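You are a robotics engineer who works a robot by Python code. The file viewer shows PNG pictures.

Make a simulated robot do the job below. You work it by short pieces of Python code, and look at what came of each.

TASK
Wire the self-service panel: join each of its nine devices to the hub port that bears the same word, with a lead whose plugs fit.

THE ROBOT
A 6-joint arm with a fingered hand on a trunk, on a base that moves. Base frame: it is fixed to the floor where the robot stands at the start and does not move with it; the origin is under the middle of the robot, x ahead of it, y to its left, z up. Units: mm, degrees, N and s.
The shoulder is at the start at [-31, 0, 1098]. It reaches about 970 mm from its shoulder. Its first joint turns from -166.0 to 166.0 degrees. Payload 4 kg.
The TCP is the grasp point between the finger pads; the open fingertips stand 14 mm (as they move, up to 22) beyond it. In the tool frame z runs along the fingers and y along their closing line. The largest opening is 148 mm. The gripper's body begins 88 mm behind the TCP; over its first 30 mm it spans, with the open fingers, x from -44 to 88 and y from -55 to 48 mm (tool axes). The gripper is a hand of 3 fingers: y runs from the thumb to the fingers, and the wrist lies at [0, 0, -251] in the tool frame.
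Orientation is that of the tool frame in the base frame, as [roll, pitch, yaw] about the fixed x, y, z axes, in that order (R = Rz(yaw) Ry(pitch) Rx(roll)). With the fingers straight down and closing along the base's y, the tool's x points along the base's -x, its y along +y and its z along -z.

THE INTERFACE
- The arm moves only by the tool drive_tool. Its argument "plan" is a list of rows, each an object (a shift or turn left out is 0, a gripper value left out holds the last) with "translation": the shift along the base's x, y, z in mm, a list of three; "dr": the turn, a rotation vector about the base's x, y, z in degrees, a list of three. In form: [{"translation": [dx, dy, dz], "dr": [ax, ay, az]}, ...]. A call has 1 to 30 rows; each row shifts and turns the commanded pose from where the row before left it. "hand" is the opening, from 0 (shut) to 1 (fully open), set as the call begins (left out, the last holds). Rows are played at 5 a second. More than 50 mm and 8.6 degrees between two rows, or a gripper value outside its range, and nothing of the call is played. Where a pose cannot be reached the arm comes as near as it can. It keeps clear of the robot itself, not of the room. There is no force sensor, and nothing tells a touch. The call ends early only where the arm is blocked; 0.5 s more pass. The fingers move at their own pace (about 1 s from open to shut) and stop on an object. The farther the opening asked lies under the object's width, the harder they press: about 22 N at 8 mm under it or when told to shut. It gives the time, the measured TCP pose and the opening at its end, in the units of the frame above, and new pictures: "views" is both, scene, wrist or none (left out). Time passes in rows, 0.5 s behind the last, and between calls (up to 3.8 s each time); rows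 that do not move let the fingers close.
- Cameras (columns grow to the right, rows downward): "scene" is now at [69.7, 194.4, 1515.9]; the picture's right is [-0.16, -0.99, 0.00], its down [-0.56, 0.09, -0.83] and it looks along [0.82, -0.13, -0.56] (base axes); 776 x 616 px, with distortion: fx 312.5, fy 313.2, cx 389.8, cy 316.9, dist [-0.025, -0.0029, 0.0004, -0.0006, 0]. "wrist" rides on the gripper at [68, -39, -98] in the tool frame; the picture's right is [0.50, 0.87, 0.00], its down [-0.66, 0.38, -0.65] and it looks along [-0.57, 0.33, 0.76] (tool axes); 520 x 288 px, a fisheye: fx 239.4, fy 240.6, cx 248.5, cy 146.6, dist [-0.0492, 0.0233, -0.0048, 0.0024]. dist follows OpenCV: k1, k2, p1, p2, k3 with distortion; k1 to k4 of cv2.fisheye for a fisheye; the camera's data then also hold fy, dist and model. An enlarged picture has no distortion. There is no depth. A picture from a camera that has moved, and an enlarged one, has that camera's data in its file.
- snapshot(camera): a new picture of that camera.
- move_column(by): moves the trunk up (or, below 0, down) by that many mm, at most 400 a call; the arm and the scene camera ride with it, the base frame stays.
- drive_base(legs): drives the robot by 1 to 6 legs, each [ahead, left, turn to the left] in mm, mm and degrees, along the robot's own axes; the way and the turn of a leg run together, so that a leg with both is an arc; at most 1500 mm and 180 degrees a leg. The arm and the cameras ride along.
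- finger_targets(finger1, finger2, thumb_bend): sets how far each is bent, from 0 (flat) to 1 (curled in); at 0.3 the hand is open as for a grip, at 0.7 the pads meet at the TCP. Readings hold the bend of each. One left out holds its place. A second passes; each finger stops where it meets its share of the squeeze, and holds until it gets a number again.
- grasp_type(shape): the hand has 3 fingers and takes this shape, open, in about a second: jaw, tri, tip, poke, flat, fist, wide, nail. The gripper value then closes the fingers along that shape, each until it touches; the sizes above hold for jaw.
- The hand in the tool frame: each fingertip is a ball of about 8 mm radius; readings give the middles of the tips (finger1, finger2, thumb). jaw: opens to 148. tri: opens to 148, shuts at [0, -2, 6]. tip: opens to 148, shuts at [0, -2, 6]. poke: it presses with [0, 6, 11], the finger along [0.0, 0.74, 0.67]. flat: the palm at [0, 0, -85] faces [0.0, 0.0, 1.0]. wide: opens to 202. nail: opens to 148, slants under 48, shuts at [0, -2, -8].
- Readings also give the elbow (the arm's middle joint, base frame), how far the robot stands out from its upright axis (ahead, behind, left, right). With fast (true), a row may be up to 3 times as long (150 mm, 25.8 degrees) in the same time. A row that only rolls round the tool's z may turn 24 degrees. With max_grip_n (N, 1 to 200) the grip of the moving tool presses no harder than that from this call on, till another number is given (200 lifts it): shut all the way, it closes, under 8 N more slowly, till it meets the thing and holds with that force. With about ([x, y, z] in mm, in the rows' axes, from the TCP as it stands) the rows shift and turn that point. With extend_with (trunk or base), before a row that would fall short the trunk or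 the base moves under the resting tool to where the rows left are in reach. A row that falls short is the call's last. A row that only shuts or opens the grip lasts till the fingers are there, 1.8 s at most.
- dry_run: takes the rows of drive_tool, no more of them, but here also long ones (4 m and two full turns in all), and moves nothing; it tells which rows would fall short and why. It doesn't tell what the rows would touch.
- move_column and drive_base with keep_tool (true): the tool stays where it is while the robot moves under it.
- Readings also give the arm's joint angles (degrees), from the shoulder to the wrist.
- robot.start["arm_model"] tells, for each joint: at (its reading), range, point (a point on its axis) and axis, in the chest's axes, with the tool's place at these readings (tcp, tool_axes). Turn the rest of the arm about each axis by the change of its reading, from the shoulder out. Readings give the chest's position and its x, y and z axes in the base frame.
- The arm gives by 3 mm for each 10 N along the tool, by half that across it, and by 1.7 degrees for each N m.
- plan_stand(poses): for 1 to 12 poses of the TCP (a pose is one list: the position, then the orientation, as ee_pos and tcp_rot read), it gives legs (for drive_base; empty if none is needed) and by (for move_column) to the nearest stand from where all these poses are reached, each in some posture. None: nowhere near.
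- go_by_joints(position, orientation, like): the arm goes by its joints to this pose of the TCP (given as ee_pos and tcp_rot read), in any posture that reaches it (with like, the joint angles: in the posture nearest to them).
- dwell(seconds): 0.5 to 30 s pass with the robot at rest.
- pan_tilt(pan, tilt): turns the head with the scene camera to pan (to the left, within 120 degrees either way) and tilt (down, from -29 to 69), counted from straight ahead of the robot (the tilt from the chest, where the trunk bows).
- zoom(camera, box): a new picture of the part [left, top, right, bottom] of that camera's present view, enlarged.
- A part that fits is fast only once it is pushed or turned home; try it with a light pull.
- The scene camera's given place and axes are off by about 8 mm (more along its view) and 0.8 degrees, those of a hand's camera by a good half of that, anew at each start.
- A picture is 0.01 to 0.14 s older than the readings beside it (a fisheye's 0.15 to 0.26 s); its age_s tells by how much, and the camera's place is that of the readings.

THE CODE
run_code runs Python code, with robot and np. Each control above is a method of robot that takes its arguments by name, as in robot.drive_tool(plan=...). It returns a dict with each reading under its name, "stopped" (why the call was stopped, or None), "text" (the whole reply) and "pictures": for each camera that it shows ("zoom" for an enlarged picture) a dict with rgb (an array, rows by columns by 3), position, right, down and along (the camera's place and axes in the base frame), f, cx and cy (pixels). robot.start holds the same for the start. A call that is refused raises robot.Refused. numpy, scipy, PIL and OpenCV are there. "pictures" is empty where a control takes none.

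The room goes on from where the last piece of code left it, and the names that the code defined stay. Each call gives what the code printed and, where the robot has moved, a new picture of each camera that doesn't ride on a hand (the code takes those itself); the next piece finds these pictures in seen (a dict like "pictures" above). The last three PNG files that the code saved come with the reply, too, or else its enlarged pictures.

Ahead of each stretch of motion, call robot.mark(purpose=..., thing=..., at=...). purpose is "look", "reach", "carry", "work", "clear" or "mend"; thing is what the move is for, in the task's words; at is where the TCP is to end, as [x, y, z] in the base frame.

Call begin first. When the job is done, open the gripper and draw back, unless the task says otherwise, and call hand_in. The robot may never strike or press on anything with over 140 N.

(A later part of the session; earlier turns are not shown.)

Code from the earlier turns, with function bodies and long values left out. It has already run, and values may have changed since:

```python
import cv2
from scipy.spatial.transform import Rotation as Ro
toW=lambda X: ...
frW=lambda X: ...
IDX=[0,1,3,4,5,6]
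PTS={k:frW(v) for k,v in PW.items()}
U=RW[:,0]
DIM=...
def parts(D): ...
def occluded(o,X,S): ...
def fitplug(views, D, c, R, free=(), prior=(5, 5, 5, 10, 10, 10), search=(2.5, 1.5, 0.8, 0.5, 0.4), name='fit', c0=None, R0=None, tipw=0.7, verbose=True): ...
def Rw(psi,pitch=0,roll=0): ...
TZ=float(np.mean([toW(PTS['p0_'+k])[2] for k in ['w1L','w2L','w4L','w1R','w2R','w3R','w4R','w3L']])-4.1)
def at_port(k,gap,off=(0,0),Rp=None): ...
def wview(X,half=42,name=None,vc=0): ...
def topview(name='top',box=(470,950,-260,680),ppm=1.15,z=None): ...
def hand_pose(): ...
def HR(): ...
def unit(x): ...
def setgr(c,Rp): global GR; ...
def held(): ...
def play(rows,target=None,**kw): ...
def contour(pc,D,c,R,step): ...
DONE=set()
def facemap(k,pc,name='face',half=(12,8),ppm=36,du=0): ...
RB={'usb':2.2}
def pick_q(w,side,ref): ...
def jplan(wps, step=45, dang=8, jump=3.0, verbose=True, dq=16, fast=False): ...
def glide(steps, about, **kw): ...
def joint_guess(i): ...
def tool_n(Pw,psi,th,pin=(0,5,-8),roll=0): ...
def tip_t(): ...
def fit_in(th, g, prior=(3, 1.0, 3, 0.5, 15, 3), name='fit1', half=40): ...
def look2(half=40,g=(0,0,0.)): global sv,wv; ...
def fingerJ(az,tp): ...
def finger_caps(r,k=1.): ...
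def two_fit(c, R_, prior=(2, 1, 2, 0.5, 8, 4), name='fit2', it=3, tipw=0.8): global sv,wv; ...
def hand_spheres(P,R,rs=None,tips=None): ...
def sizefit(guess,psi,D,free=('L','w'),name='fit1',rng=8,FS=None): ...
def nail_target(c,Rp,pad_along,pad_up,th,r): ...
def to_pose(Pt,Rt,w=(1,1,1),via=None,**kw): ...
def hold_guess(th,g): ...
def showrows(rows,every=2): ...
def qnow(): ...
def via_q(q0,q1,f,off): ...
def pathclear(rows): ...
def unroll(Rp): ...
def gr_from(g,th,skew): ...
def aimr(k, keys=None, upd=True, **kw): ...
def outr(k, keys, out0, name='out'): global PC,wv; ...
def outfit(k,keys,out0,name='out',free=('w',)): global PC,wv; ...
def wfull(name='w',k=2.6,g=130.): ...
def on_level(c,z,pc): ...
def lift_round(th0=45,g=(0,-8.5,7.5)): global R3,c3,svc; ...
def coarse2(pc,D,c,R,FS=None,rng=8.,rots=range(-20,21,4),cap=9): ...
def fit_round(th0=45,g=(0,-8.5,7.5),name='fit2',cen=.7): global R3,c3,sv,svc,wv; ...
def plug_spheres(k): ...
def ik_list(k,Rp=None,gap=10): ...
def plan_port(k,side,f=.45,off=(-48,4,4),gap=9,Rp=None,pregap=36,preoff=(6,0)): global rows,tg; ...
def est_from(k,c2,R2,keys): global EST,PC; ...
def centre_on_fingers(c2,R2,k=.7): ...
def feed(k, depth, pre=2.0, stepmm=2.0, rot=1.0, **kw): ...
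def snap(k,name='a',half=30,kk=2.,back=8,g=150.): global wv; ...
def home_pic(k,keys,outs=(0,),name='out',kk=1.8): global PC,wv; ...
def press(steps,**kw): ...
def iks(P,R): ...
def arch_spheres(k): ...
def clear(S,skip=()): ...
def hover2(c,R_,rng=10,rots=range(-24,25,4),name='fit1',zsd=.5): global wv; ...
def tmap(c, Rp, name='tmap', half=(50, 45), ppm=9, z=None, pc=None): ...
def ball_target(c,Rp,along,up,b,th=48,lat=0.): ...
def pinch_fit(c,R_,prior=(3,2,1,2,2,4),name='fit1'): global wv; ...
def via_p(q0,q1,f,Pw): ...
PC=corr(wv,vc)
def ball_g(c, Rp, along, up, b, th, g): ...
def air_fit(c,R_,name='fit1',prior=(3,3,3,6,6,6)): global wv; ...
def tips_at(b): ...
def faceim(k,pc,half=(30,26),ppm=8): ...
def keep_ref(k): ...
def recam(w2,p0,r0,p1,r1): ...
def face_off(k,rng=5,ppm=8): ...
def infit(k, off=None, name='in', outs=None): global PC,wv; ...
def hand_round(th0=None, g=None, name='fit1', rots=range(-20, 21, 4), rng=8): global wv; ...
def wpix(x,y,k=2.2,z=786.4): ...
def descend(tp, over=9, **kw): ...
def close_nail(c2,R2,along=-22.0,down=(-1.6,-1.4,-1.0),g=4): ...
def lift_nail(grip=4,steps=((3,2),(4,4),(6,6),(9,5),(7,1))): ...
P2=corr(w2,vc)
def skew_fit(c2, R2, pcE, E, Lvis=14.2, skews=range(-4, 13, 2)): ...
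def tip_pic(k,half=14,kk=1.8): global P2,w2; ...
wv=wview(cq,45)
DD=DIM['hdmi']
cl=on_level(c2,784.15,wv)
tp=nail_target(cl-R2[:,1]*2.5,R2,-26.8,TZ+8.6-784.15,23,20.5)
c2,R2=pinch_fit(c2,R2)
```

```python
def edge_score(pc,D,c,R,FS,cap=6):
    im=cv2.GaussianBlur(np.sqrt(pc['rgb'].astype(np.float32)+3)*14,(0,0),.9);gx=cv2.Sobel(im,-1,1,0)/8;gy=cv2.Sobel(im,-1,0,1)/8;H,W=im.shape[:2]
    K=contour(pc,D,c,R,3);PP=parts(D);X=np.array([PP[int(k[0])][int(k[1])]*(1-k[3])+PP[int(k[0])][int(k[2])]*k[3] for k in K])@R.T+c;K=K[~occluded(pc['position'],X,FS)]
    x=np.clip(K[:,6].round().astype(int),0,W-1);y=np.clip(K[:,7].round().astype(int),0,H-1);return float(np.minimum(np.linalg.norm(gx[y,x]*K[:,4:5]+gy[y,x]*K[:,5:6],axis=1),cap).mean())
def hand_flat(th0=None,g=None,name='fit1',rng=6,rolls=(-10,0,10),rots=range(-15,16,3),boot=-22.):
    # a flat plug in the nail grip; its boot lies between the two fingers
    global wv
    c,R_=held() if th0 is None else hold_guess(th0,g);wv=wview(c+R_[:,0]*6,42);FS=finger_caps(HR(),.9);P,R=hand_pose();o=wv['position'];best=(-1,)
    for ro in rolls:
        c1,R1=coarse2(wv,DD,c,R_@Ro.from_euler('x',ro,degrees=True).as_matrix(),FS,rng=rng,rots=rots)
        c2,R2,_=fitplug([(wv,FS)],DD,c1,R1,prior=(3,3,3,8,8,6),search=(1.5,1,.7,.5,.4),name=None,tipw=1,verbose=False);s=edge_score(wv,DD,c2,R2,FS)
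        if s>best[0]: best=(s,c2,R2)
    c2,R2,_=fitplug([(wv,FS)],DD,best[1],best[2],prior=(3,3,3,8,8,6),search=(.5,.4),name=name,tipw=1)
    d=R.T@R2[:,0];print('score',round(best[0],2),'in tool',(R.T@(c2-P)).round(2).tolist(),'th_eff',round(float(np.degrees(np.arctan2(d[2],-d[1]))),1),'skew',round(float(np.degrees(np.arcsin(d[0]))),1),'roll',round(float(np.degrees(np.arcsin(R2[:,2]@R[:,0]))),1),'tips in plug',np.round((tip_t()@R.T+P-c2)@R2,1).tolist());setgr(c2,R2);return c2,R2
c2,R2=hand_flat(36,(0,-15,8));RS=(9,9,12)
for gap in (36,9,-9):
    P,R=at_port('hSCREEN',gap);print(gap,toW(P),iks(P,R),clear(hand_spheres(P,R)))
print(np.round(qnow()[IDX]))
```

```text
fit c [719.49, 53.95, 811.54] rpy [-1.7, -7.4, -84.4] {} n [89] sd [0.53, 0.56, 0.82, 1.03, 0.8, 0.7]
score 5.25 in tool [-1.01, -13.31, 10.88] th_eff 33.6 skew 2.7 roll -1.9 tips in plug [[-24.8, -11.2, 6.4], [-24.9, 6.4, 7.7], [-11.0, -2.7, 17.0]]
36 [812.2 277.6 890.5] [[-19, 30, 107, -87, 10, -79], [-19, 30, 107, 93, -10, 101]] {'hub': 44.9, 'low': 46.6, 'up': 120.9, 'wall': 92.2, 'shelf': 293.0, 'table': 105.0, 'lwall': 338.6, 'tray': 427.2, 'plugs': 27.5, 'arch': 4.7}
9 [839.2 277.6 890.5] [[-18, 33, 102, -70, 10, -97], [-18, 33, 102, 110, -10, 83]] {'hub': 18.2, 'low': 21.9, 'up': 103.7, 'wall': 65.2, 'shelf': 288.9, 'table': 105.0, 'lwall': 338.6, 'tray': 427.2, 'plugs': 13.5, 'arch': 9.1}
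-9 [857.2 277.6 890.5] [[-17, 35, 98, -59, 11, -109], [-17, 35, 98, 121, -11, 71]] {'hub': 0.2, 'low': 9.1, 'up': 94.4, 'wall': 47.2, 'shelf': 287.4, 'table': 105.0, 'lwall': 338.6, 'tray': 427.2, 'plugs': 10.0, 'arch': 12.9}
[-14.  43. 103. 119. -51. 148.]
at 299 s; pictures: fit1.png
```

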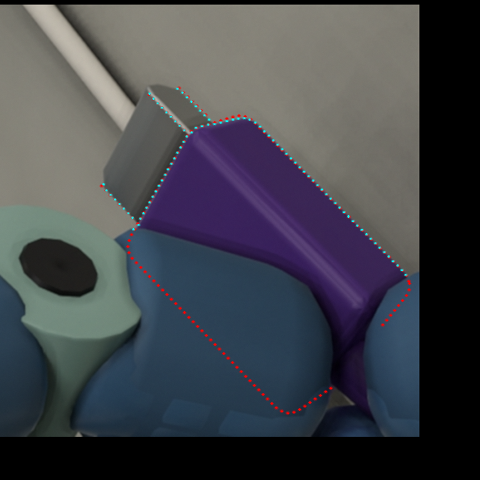

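```python
def seat(c2,R2,name='fit1',it=4,free=()):
    # slide along the view till the boot is midway between the fingers, and refit the attitude there
    P,R=hand_pose();FS=finger_caps(HR(),.9);o=wv['position'];T=tip_t()@R.T+P;D2=DD
    for i in range(it):
        a=unit(c2+R2[:,0]*10-o);m=(T[:2].mean(0)-c2)@R2;c2=c2+a*m[1]/(a@R2[:,1])
        c2,R2,D2=fitplug([(wv,FS)],DD,c2,R2,prior=(3,.12,3,6,6,6),search=(.6,.4),name=name if i==it-1 else None,tipw=1,verbose=i==it-1,free=free)
    d=R.T@R2[:,0];print('seated: in tool',(R.T@(c2-P)).round(2).tolist(),'th_eff',round(float(np.degrees(np.arctan2(d[2],-d[1]))),1),'skew',round(float(np.degrees(np.arcsin(d[0]))),1),'roll',round(float(np.degrees(np.arcsin(R2[:,2]@R[:,0]))),1),'tips in plug',np.round((T-c2)@R2,1).tolist(),'score',round(edge_score(wv,D2,c2,R2,FS),2));setgr(c2,R2);return c2,R2
c3,R3=seat(c2,R2,free=('w','t','wt','tt'))
c3,R3=seat(c2,R2,name='fit2')
tg=at_port('hSCREEN',12);pre=at_port('hSCREEN',50,off=(-6,14));q0=qnow();q1=pick_q(pre,-1,q0);print(q0[IDX].round(),q1[IDX].round())
rows=jplan([via_p(q0,q1,.25,(700,105,860)),via_p(q0,q1,.65,(715,205,912)),q1,(*tg,-1)]);showrows(rows);print(pathclear(rows))
```

```text
fit c [717.74, 55.32, 813.93] rpy [0.2, -4.7, -83.2] {'w': 19.53, 't': 10.94, 'wt': 13.37, 'tt': 4.98} n [82] sd [0.12, 0.17, 0.25, 1.21, 1.34, 0.79]
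seated: in tool [0.54, -13.66, 8.02] th_eff 36.3 skew 1.4 roll 0.3 tips in plug [[-24.0, -8.8, 3.1], [-23.7, 8.8, 3.7], [-10.5, -0.3, 14.0]] score 5.66
fit c [717.51, 55.6, 814.45] rpy [0.3, -5.8, -83.5] {} n [77] sd [0.12, 0.14, 0.21, 1.01, 0.97, 0.71]
seated: in tool [0.73, -13.76, 7.43] th_eff 35.1 skew 1.8 roll 0.3 tips in plug [[-23.6, -8.8, 3.1], [-23.4, 8.8, 3.7], [-10.0, -0.1, 13.7]] score 5.15
[-14.  43. 103. 119. -51. 148.] [-20.  28. 111.  86. -14. 109.]
rows 13 max 42 7.7 clear {'hub': 20.9, 'low': 26.2, 'table': 23.6, 'plugs': 9.8, 'arch': 1.6} q [[-14, 43, 103, 119, -51, 148], [-17, 31, 117, 111, -42, 138], [-23, 20, 123, 97, -27, 122], [-20, 28, 111, 86, -14, 109], [-19, 34, 102, 97, -13, 96]]
path [[716, 71, 811], [699, 84, 840], [702, 117, 869], [710, 161, 896], [715, 203, 912], [750, 245, 907], [821, 278, 895]]
dry: every row is in reach
[([713, 36, 829], [-1, -5, -80]), ([715, 64, 858], [-2, -2, -65]), ([731, 109, 885], [-1, 1, -50]), ([744, 162, 908], [0, 2, -34]), ([762, 210, 910], [0, 2, -19]), ([820, 264, 905], [1, 1, -3]), ([876, 279, 889], [0, 0, 0])]
{'hub': 21.0, 'low': 26.3, 'up': 107.9, 'wall': 68.4, 'shelf': 289.6, 'table': 27.6, 'lwall': 334.9, 'tray': 257.8, 'plugs': 9.8, 'arch': 1.6}
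at 299 s; pictures: scene, fit1.png, fit2.png
```

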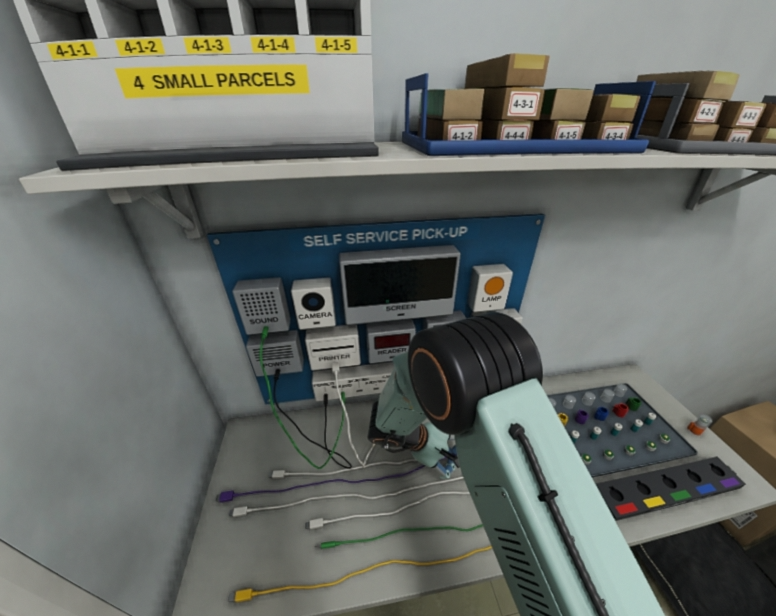

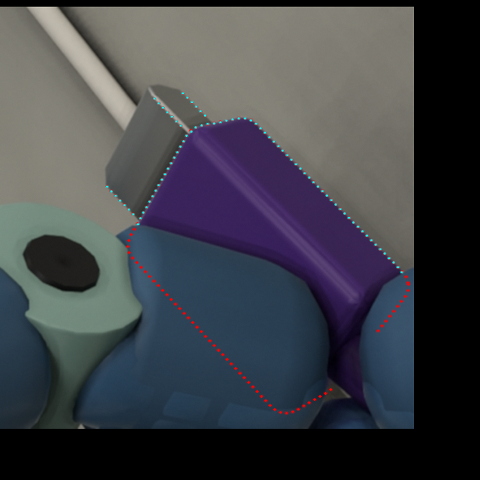

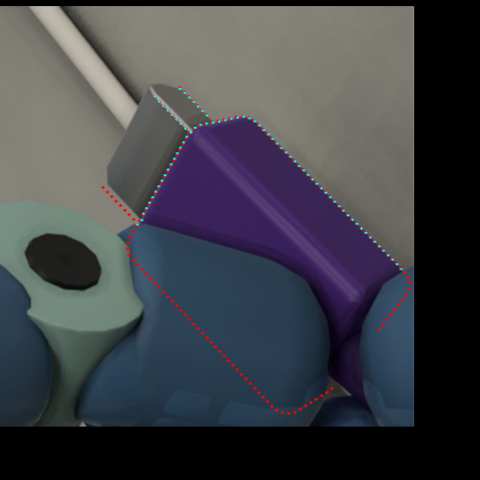

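```python
DIM['hdmi'].update(L=27.6,w=19.55,t=10.9,wt=13.4,tt=5.);RB['hdmi']=.7
c3,R3=seat(c3,R3,name=None,it=2)
tg=at_port('hSCREEN',11);pre=at_port('hSCREEN',50,off=(-8,14));q0=qnow();q1=pick_q(pre,-1,q0)
rows=jplan([via_p(q0,q1,.25,(700,105,860)),via_p(q0,q1,.65,(715,200,912)),q1,(*tg,-1)],verbose=False)
robot.mark(purpose='carry',thing='purple lead, right plug to hub SCREEN',at=tg[0].round().tolist())
play(rows,tg,max_grip_n=5);print(tip_t().tolist())
c2,R2=hand_flat(name=None);c3,R3=seat(c2,R2);est_from('hSCREEN',c3,R3,['hSCREEN','hKEYPAD','hCAMERA']);snap('hSCREEN',half=30,kk=1.6);wfull(k=2.2)
```

```text
fit c [717.69, 55.17, 814.04] rpy [0.0, -4.7, -83.2] {} n [84] sd [0.11, 0.13, 0.19, 0.95, 0.69, 0.67]
seated: in tool [0.61, -13.83, 8.03] th_eff 36.3 skew 1.5 roll 0.1 tips in plug [[-24.1, -8.8, 3.0], [-23.8, 8.8, 3.7], [-10.6, -0.2, 13.9]] score 5.62
t 302.6 at [840.3 280.  885.9] err [ 1.7  0.3 -1.2] [0.29, -0.03, 0.28] q [-19.  34. 103.  89. -13. 105.] bend [0.74, 0.74, 0.61]
[[7.6, 2.5, -8.2], [-8.8, 2.9, -7.5], [-0.4, -10.3, -9.7]]
fit c [858.33, 281.05, 888.29] rpy [2.2, 0.0, 4.4] {} n [85] sd [0.47, 0.43, 0.76, 0.96, 1.34, 0.84]
score 5.21 in tool [-1.01, -16.29, 8.91] th_eff 36.4 skew -2.6 roll 2.1 tips in plug [[-25.6, -7.4, 2.9], [-24.8, 9.0, 1.5], [-15.9, 0.5, 11.4]]
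fit c [859.03, 281.89, 887.05] rpy [2.7, -0.7, 4.2] {} n [86] sd [0.16, 0.12, 0.22, 0.99, 1.24, 0.87]
seated: in tool [-1.82, -16.13, 10.35] th_eff 35.6 skew -2.4 roll 2.6 tips in plug [[-26.3, -8.1, 4.6], [-25.5, 8.2, 3.0], [-16.5, -0.1, 12.9]] score 5.18
ports [('hSCREEN', 44), ('hKEYPAD', 44)] corr [1.06, -0.98, -0.52, 0.15, 0.14, 0.3] bias -0.34 rms 0.45
tip - port [-6.24, 2.42, -2.84] rpy [2.6, -0.5, 4.0]
at 303 s; pictures: scene, fit1.png, a.png, w.png
```

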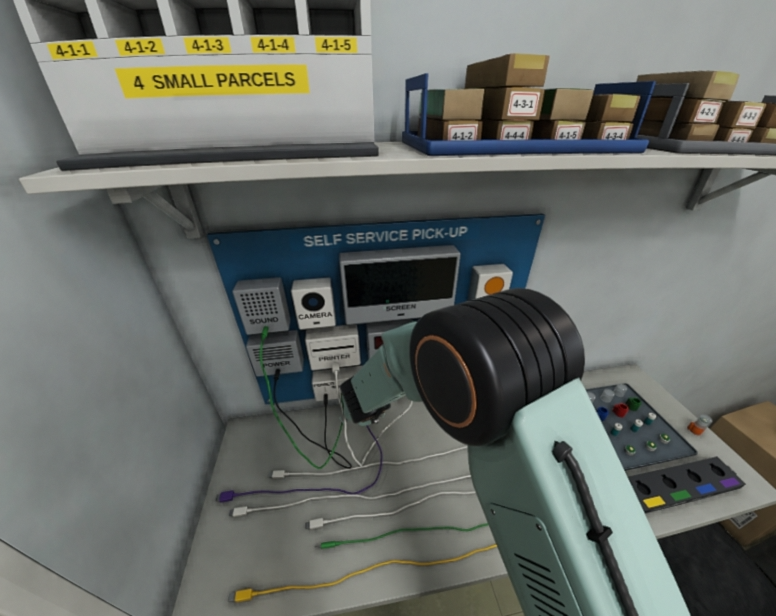

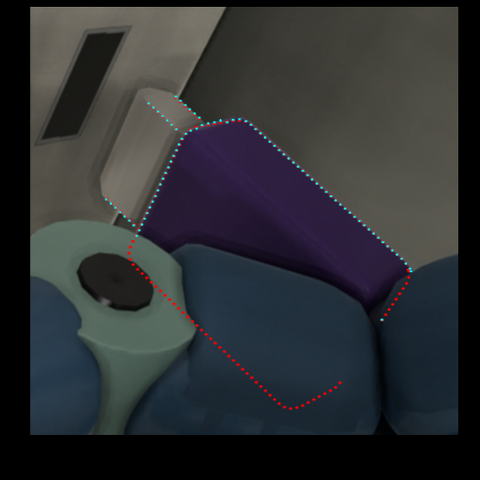

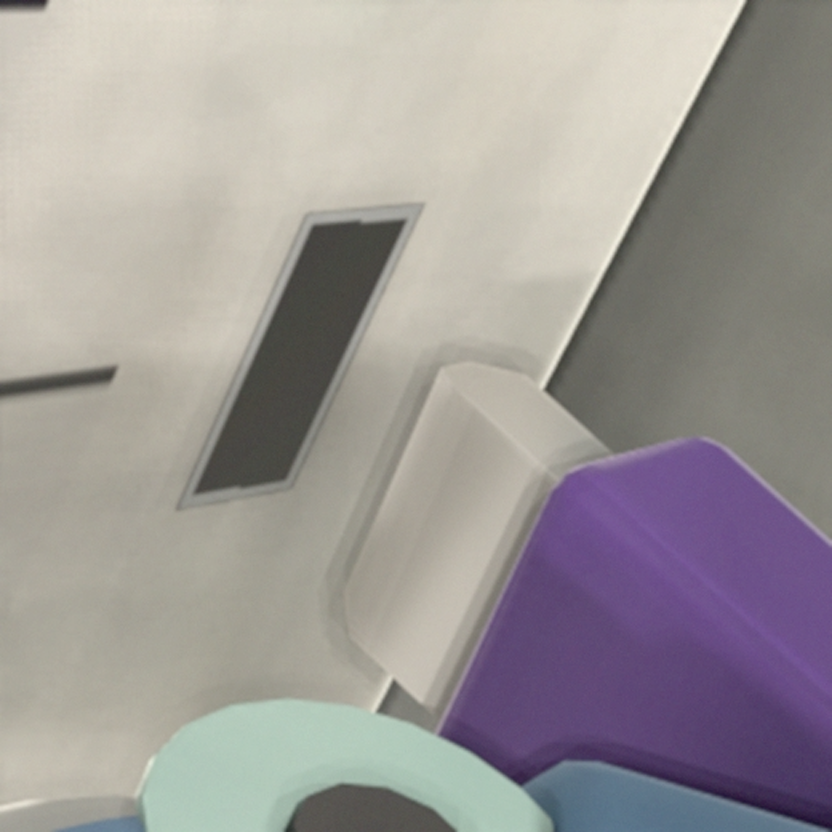

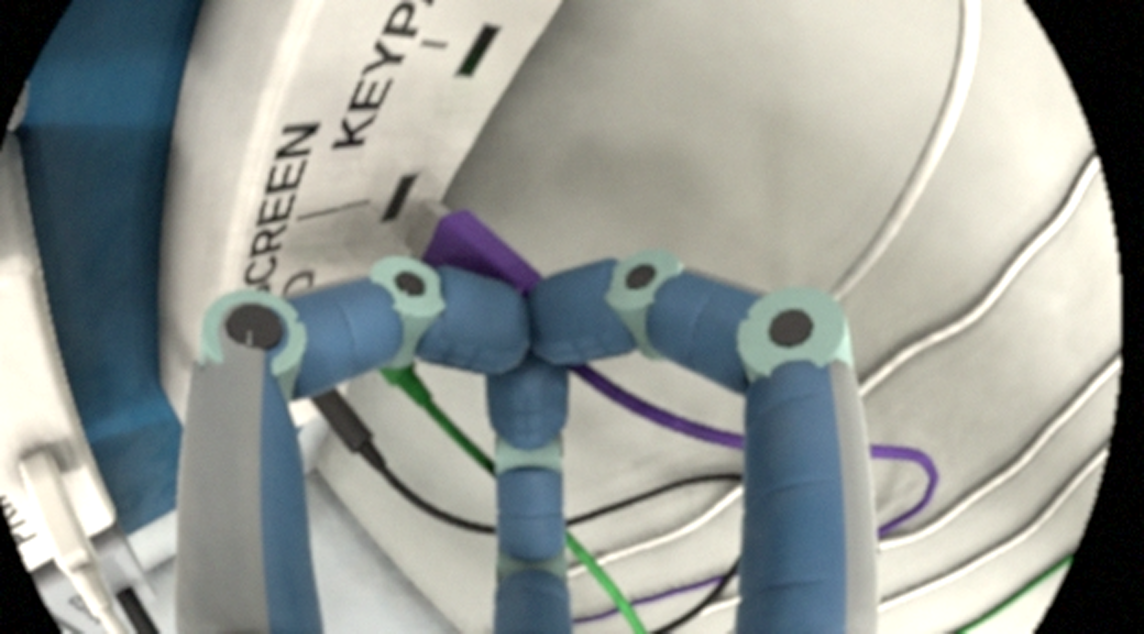

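```python
def blend(c2,R2,c3,R3,k=.5): return c2+(c3-c2)*k,Ro.from_rotvec(Ro.from_matrix(R3@R2.T).as_rotvec()*k).as_matrix()@R2
def aimf(k,keys,k_=.5,**kw):
    c2,R2=hand_flat(name=None,**kw);c3,R3=seat(c2,R2);c4,R4=blend(c2,R2,c3,R3,k_);est_from(k,c4,R4,keys);return c4,R4
c4,R4=blend(c2,R2,c3,R3);est_from('hSCREEN',c4,R4,['hSCREEN','hKEYPAD','hCAMERA']);keep_ref('hSCREEN')
robot.mark(purpose='work',thing='purple plug into hub port SCREEN',at=at_port('hSCREEN',-9)[0].round().tolist())
feed('hSCREEN',-2.5,pre=2.5)
c4,R4=aimf('hSCREEN',['hSCREEN','hKEYPAD','hCAMERA'],rolls=(0,),rng=3,rots=range(-6,7,3));facemap('hSCREEN',PC);print(toW(unit(PTS['hSCREEN']-PC['position'])).round(2).tolist())
```

```text
ports [('hSCREEN', 44), ('hKEYPAD', 44)] corr [1.08, -0.96, -0.55, 0.16, 0.14, 0.29] bias -0.34 rms 0.45
tip - port [-6.61, 2.03, -2.34] rpy [2.3, -0.2, 4.0]
t 303.3 asked [3.9, 0.9, 2.5] [-2.4, 0.1, -4.0] got [3.8, 0.0, 2.1] None [[7.6, 2.5, -8.2], [-8.8, 2.9, -7.5], [-0.4, -10.3, -9.7]]
fit c [865.03, 282.46, 885.47] rpy [-2.3, -2.5, -1.1] {} n [89] sd [0.29, 0.23, 0.51, 1.17, 1.12, 0.73]
score 5.16 in tool [-3.93, -15.74, 14.25] th_eff 33.5 skew -1.2 roll -0.1 tips in plug [[-27.8, -11.0, 8.6], [-27.4, 5.4, 7.9], [-17.8, -3.2, 17.0]]
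fit c [862.82, 280.46, 889.21] rpy [0.0, -0.8, -0.3] {} n [85] sd [0.16, 0.1, 0.22, 1.05, 1.19, 0.8]
seated: in tool [-1.69, -16.18, 10.04] th_eff 35.1 skew -2.1 roll 2.2 tips in plug [[-26.1, -8.2, 4.5], [-25.4, 8.2, 3.1], [-16.2, -0.2, 12.8]] score 5.18
ports [('hSCREEN', 32), ('hKEYPAD', 44)] corr [0.26, -0.05, -0.76, -0.14, 0.16, -0.22] bias -0.25 rms 0.52
tip - port [-1.99, 1.74, -1.02] rpy [-1.2, -1.6, -0.4]
[0.51, 0.47, -0.72]
at 303 s; pictures: scene, fit1.png, face.png
```

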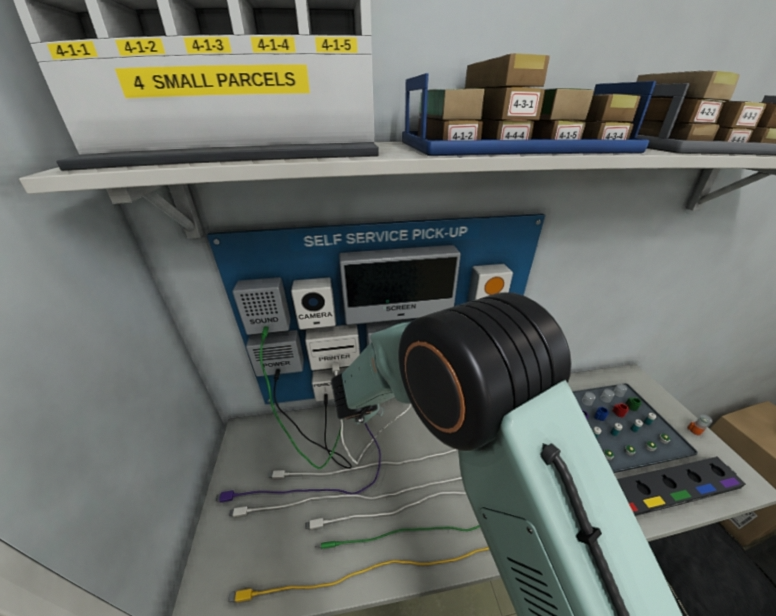

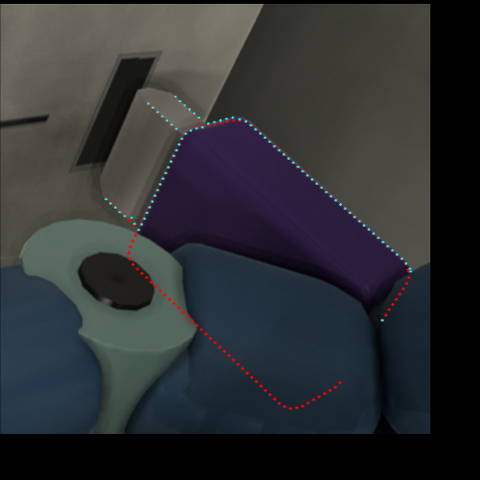

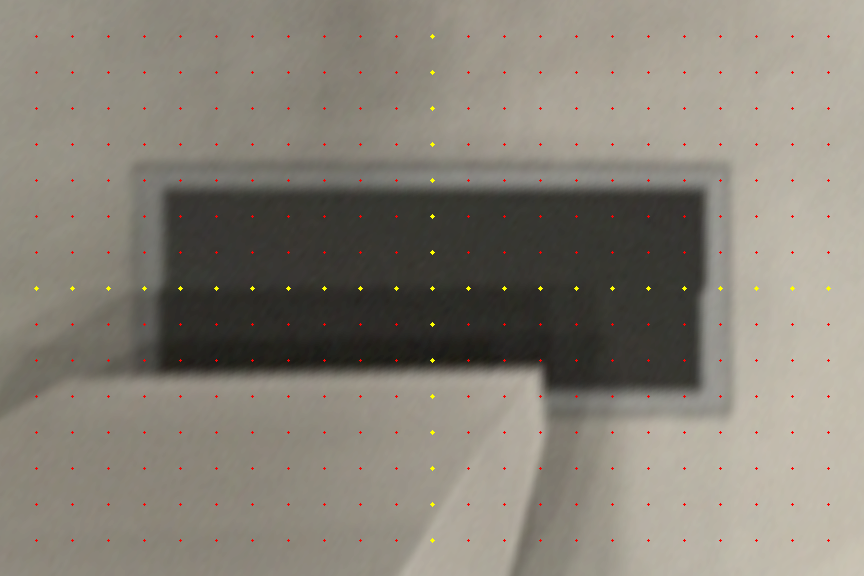

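```python
press([(0.8,-1.1,-.6),(1.7,0,0),(1.8,0,0),(1.4,0,0)]);tip_pic('hSCREEN',half=24);facemap('hSCREEN',P2)
```

```text
t 304.4 asked [5.7, -1.1, -0.6] got [3.9, -1.1, -0.4] None [[8.6, 3.0, -7.8], [-8.8, 2.9, -7.5], [-0.4, -10.3, -9.7]]
face off [0.75, 0.12, 0.97] ray [0.49, 0.49, -0.73]
at 304 s; pictures: scene, a.png, face.png
```

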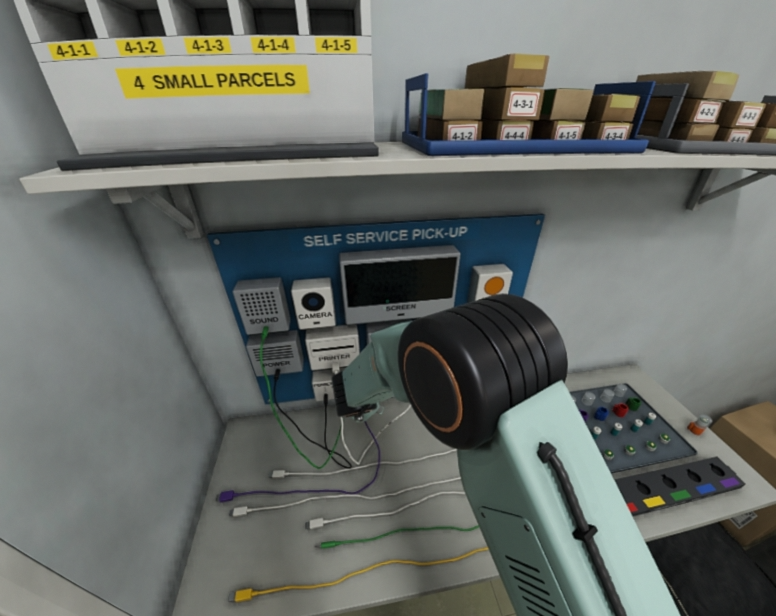

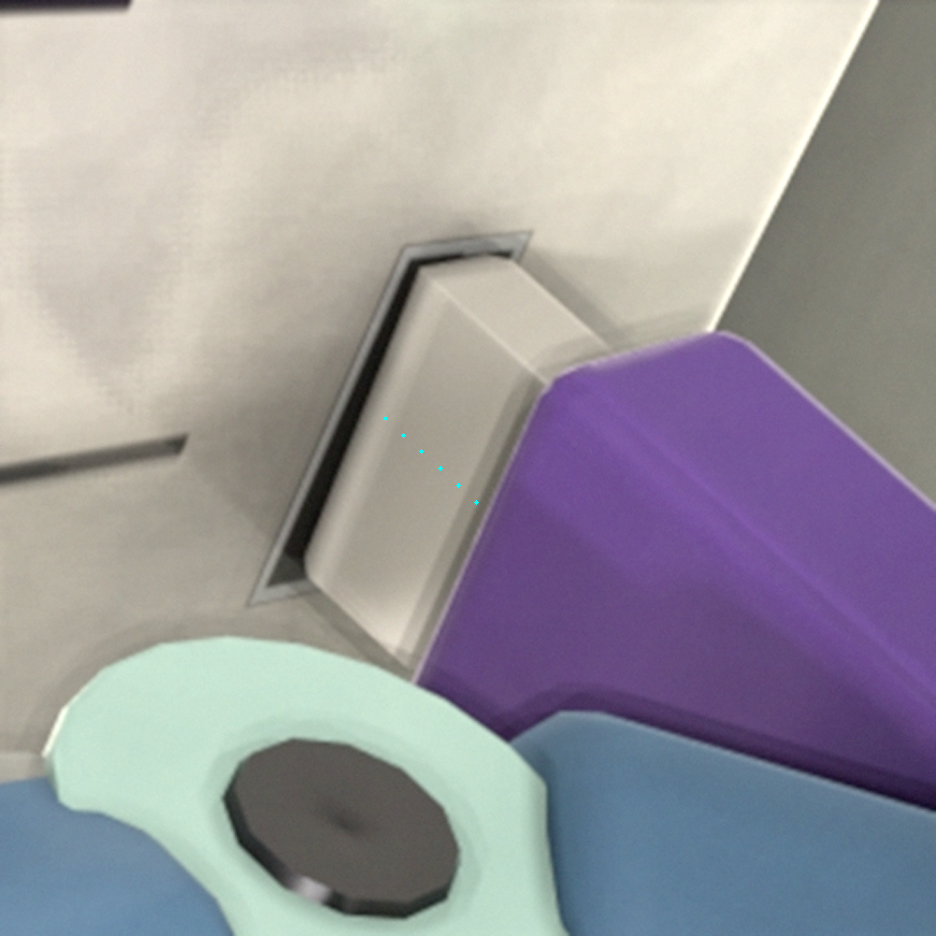

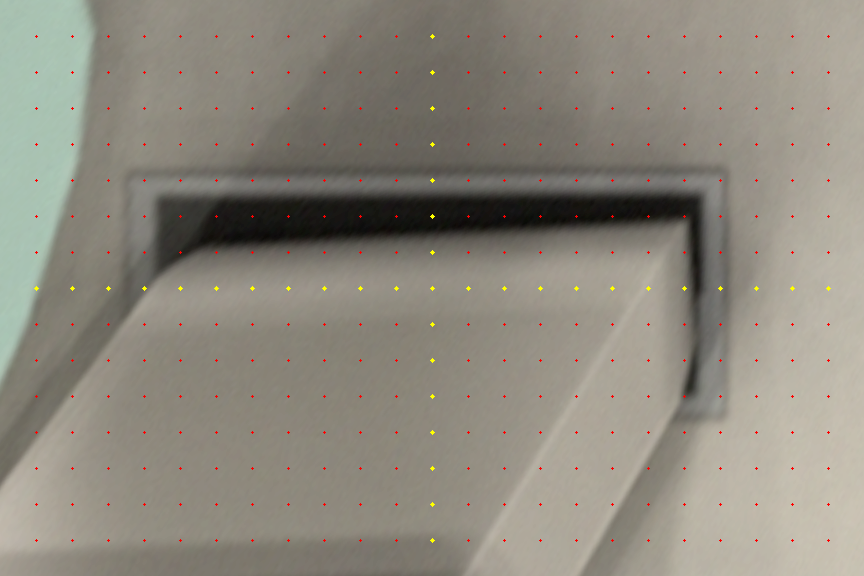

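```python
P,R=hand_pose();c,R_=held();ab=R.T@(c-R_[:,0]*24-P)
glide([((2.5,0,0),(2,-2.5,0),2),((3,0,0),(.5,-3.5,0),2)],ab,max_grip_n=12);print(tip_t().tolist())
ci,Ri=infit('hSCREEN');P,R=hand_pose();print(clear(hand_spheres(P,R,tips=tip_t())))
```

```text
t 305.6 got [2.8, 0.2, 0.3] asked [5.4, -0.1, 0.3] None [0.74, 0.74, 0.88]
[[8.6, 3.0, -7.8], [-7.8, 4.2, -7.2], [0.4, -7.9, -10.8]]
face off [1.5, 0.12, 0.93]
coarse [3.36, 5.5, 2.0, -2.0]
body front [-5.63, -0.46, -0.19] rpy [-0.4, -2.1, 1.1] TCP [-37.4, -2.0, -1.7] tips [[-45.2, -10.4, 2.1], [-45.1, 6.0, 1.0], [-38.7, -2.5, 11.6]]
{'hub': 16.0, 'low': 23.1, 'up': 113.7, 'wall': 64.5, 'shelf': 314.8, 'table': 100.0, 'lwall': 333.5, 'tray': 431.0, 'plugs': 4.9, 'arch': 5.4}
at 306 s; pictures: scene, in.png
```

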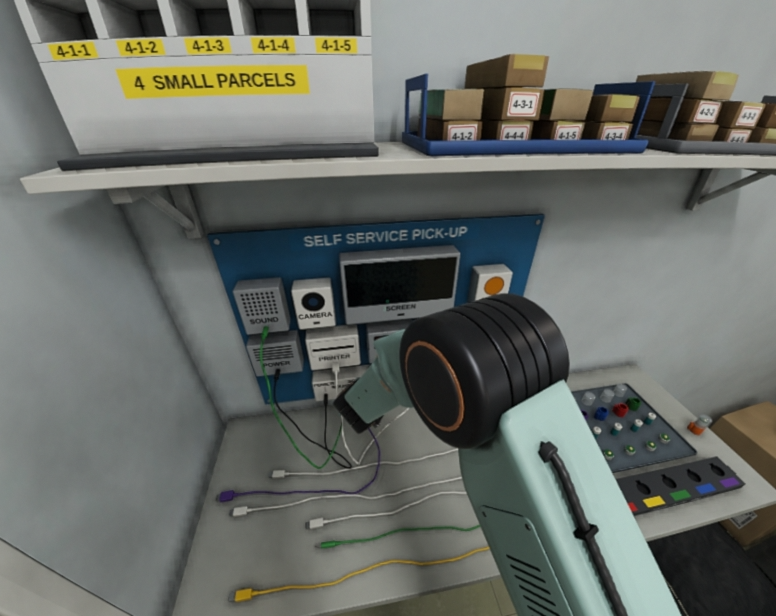

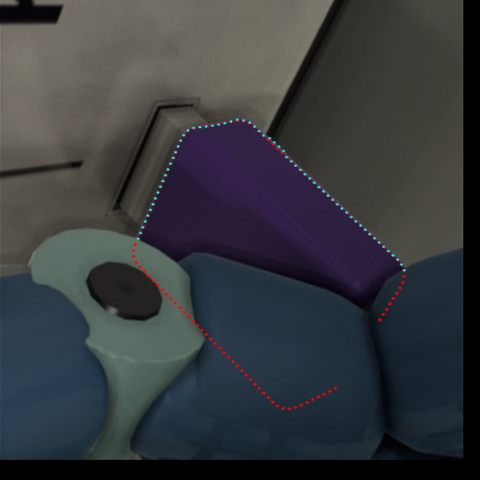

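```python
press([(2,.7,.3),(2.5,.4,0),(2.5,0,0),(2,0,0)],max_grip_n=20)
ci,Ri=infit('hSCREEN');snap('hSCREEN',half=30,kk=1.4,back=12)
```

```text
t 306.7 asked [9.0, 1.1, 0.3] got [7.3, 1.8, -0.6] None [[8.1, 4.1, -7.0], [-7.9, 5.1, -7.2], [0.3, -7.1, -11.5]]
face off [1.12, 0.75, 0.95]
coarse [3.79, 0.25, 0.0, -3.0]
body front [-0.27, -0.12, 0.14] rpy [0.2, -3.8, -0.2] TCP [-30.5, -0.2, -2.5] tips [[-38.5, -8.0, -0.0], [-38.8, 8.0, -0.4], [-32.8, -0.5, 10.8]]
at 307 s; pictures: scene, in.png, a.png
```

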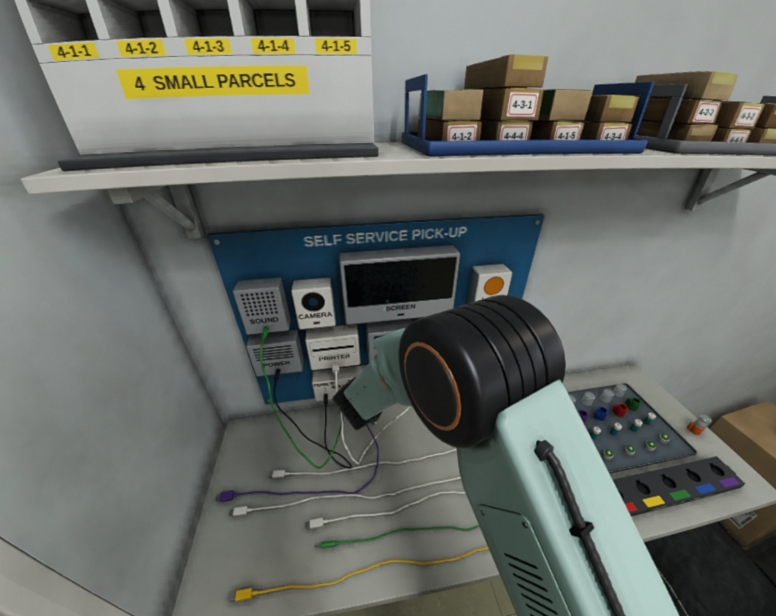

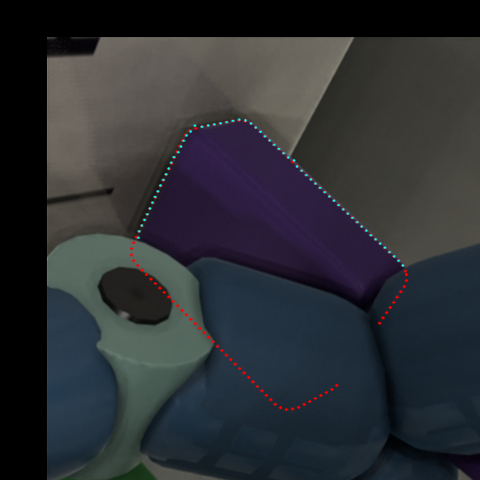

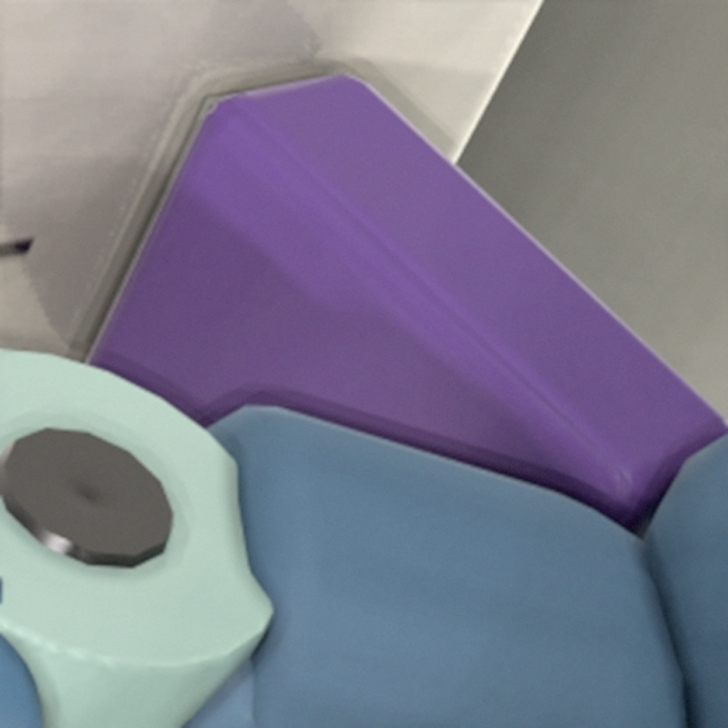

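```python
press([(1.5,0,1.2),(2,0,.4)])
ci,Ri=infit('hSCREEN',outs=np.arange(-1,3,.25));snap('hSCREEN',half=30,kk=1.4,back=12)
```

```text
t 307.4 asked [3.5, 0.0, 1.6] got [0.8, -0.7, 2.4] None [[8.1, 4.4, -7.3], [-7.9, 5.1, -7.2], [-0.5, -5.1, -11.0]]
face off [0.12, 2.0, 0.93]
coarse [3.89, 0.0, 0.0, -1.0]
body front [-0.04, -0.05, 0.17] rpy [0.0, -1.7, -0.1] TCP [-30.4, -0.7, -0.4] tips [[-38.8, -8.5, 2.1], [-38.7, 7.5, 1.7], [-33.8, -0.1, 11.3]]
at 307 s; pictures: scene, in.png, a.png
```

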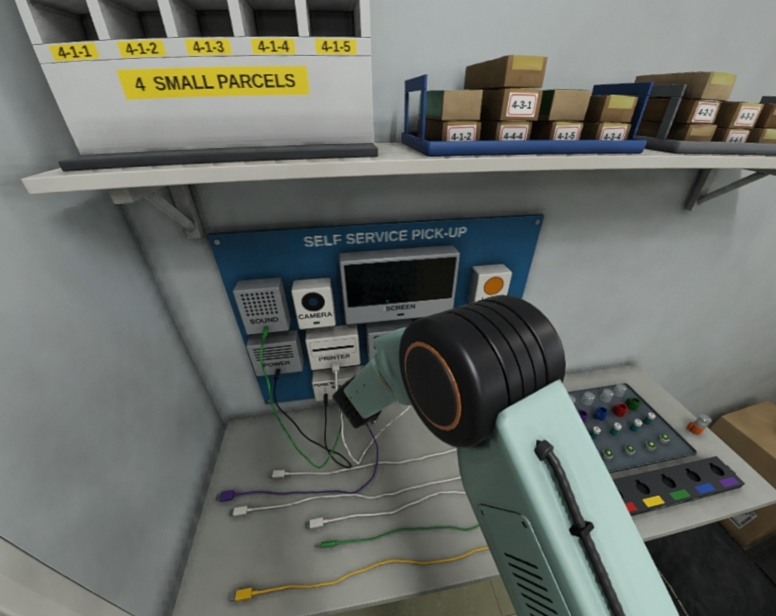

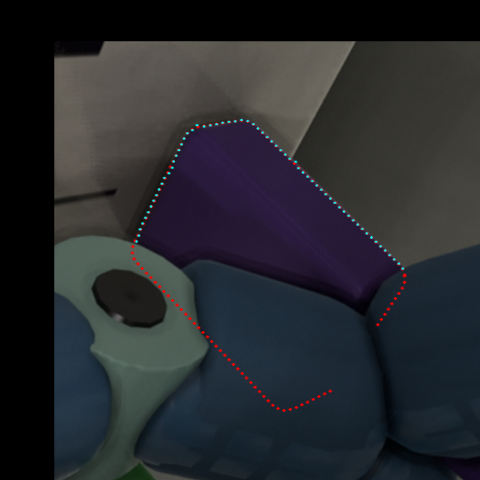

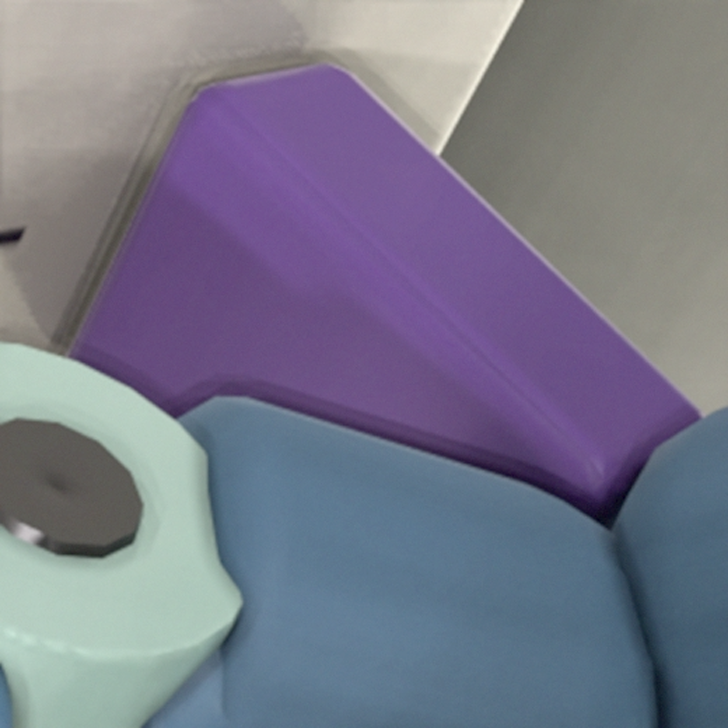

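```python
press([(-3,0,0),(-4,0,0),(-3.5,0,0),(-2.5,0,0)],max_grip_n=10)
ci,Ri=infit('hSCREEN',outs=np.arange(-1,5,.25));wfull(k=2.2)
```

```text
t 308.6 asked [-13.0, 0.0, 0.0] got [-4.5, -0.0, -0.6] None [[7.7, 1.1, -6.1], [-8.0, 1.3, -7.7], [0.0, -7.7, -9.8]]
face off [1.62, -1.0, 0.92]
coarse [3.9, 0.0, 0.0, 0.0]
body front [0.11, 0.1, -0.02] rpy [-0.4, 0.1, 0.2] TCP [-33.4, -0.7, 0.0] tips [[-38.6, -8.3, 3.8], [-39.2, 7.5, 5.0], [-34.2, -0.8, 12.5]]
at 309 s; pictures: scene, in.png, w.png
```

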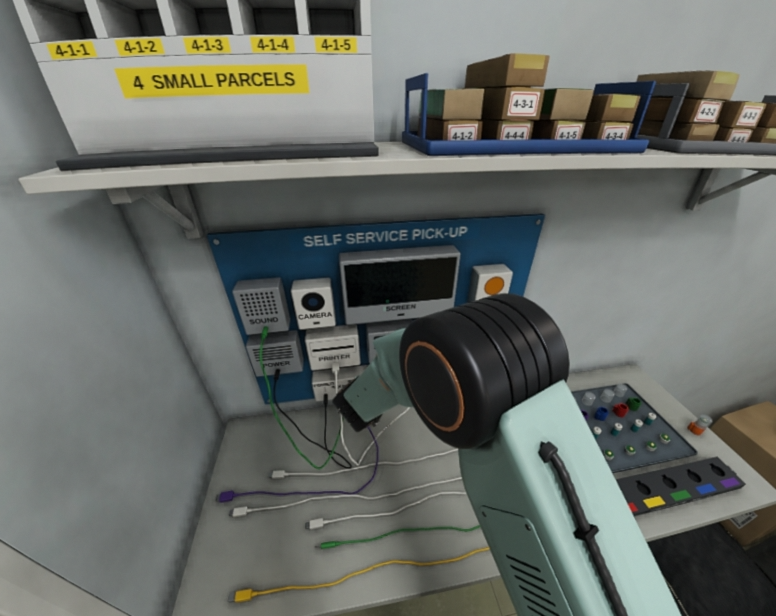

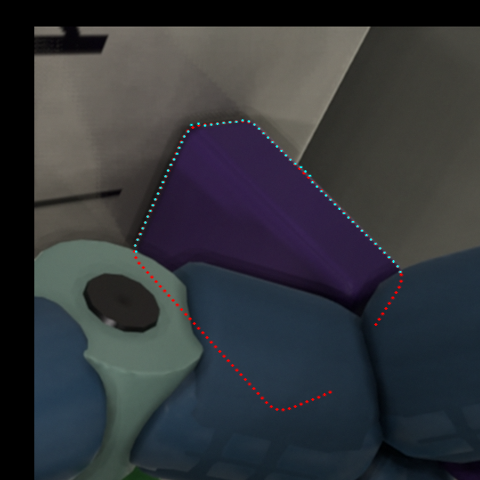

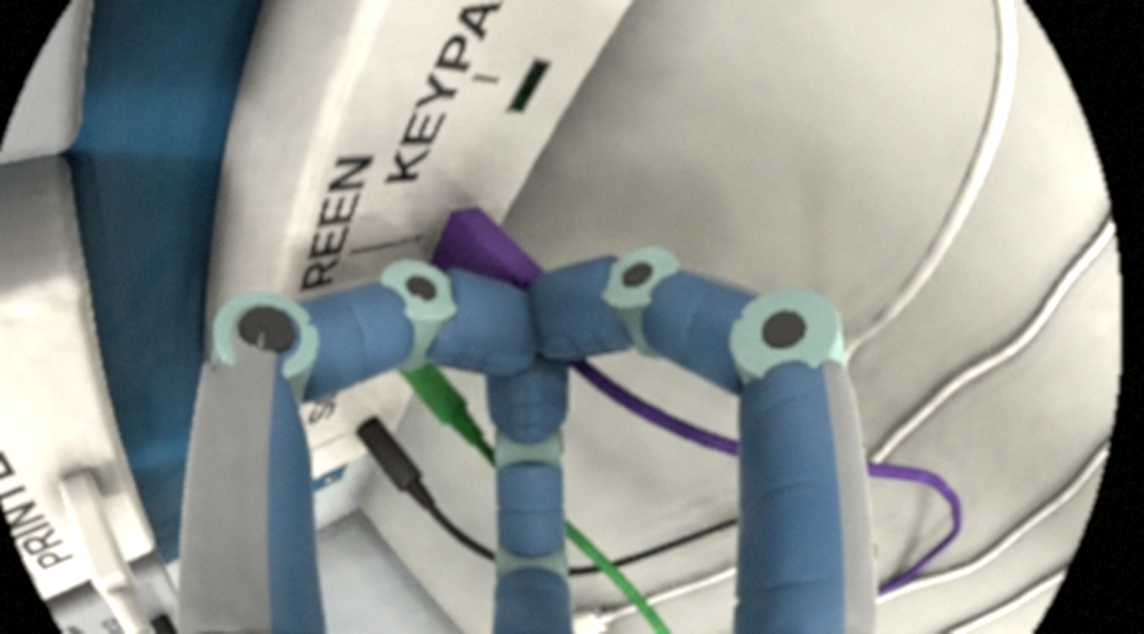

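```python
DONE.add('hSCREEN');CUR='usb';DD=DIM['usb'];RS=(15,15,15)
cq=frW([671,13,783.4]);Rq=Rw(-90)
hv=nail_target(cq,Rq,-25,24,20,21);q0=qnow();q1=pick_q(hv,-1,q0);print(q0[IDX].round())
rows=jplan([via_p(q0,q1,.02,(836,274,905)),via_p(q0,q1,.2,(790,225,935)),via_p(q0,q1,.6,(700,100,900)),(*hv,-1)],dq=20)
robot.mark(purpose='clear',thing='purple plug in hub SCREEN',at=frW([790,225,935]).round().tolist())
play(rows[:3],hand=.09)
robot.mark(purpose='reach',thing='white lead, right plug (for hub KEYPAD)',at=hv[0].round().tolist())
play(rows[3:],hv,hand=.18);RS=(21,21,21)
topview('top',box=(520,950,-250,620),ppm=1.4)
c2,R2=hover2(cq,Rq,zsd=1.5);cl=on_level(c2,783.4,wv);tmap(cl,R2,half=(60,50),ppm=7)
```

```text
[-21.  35. 103.  71. -19. 126.]
rows 13 max 43 7.9 clear {'hub': 7.8, 'low': 15.3, 'table': 20.6, 'plugs': -0.4, 'arch': 1.7} q [[-21, 35, 103, 71, -19, 126], [-21, 32, 106, 73, -19, 126], [-20, 23, 115, 85, -21, 127], [-11, 20, 124, 111, -26, 128], [-1, 35, 113, 138, -31, 130]]
path [[853, 280, 890], [812, 251, 930], [768, 195, 926], [727, 139, 910], [696, 93, 898], [675, 59, 873], [667, 32, 822]]
dry: every row is in reach
t 309.7 at [790.1 225.2 936.2] q [-20.  23. 116.  84. -21. 128.] bend [0.72, 0.72, 0.6]
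t 312.2 at [670.5  24.  803.4] err [-0.5 -1.4 -0.1] [-0.2, 0.2, -0.43] q [ -0.  35. 113. 138. -31. 130.] bend [0.68, 0.68, 0.56]
fit c [672.59, 14.6, 783.19] rpy [0.1, -0.0, -90.7] {} n [128] sd [0.14, 0.06, 0.24, 0.45, 0.48, 0.31]
tips in plug [[-22.5, -20.6, 23.3], [-22.3, 15.4, 23.8]] seen - expected [1.6, 1.6, -0.2]
at 312 s; pictures: scene, top.png, fit1.png, tmap.png
```

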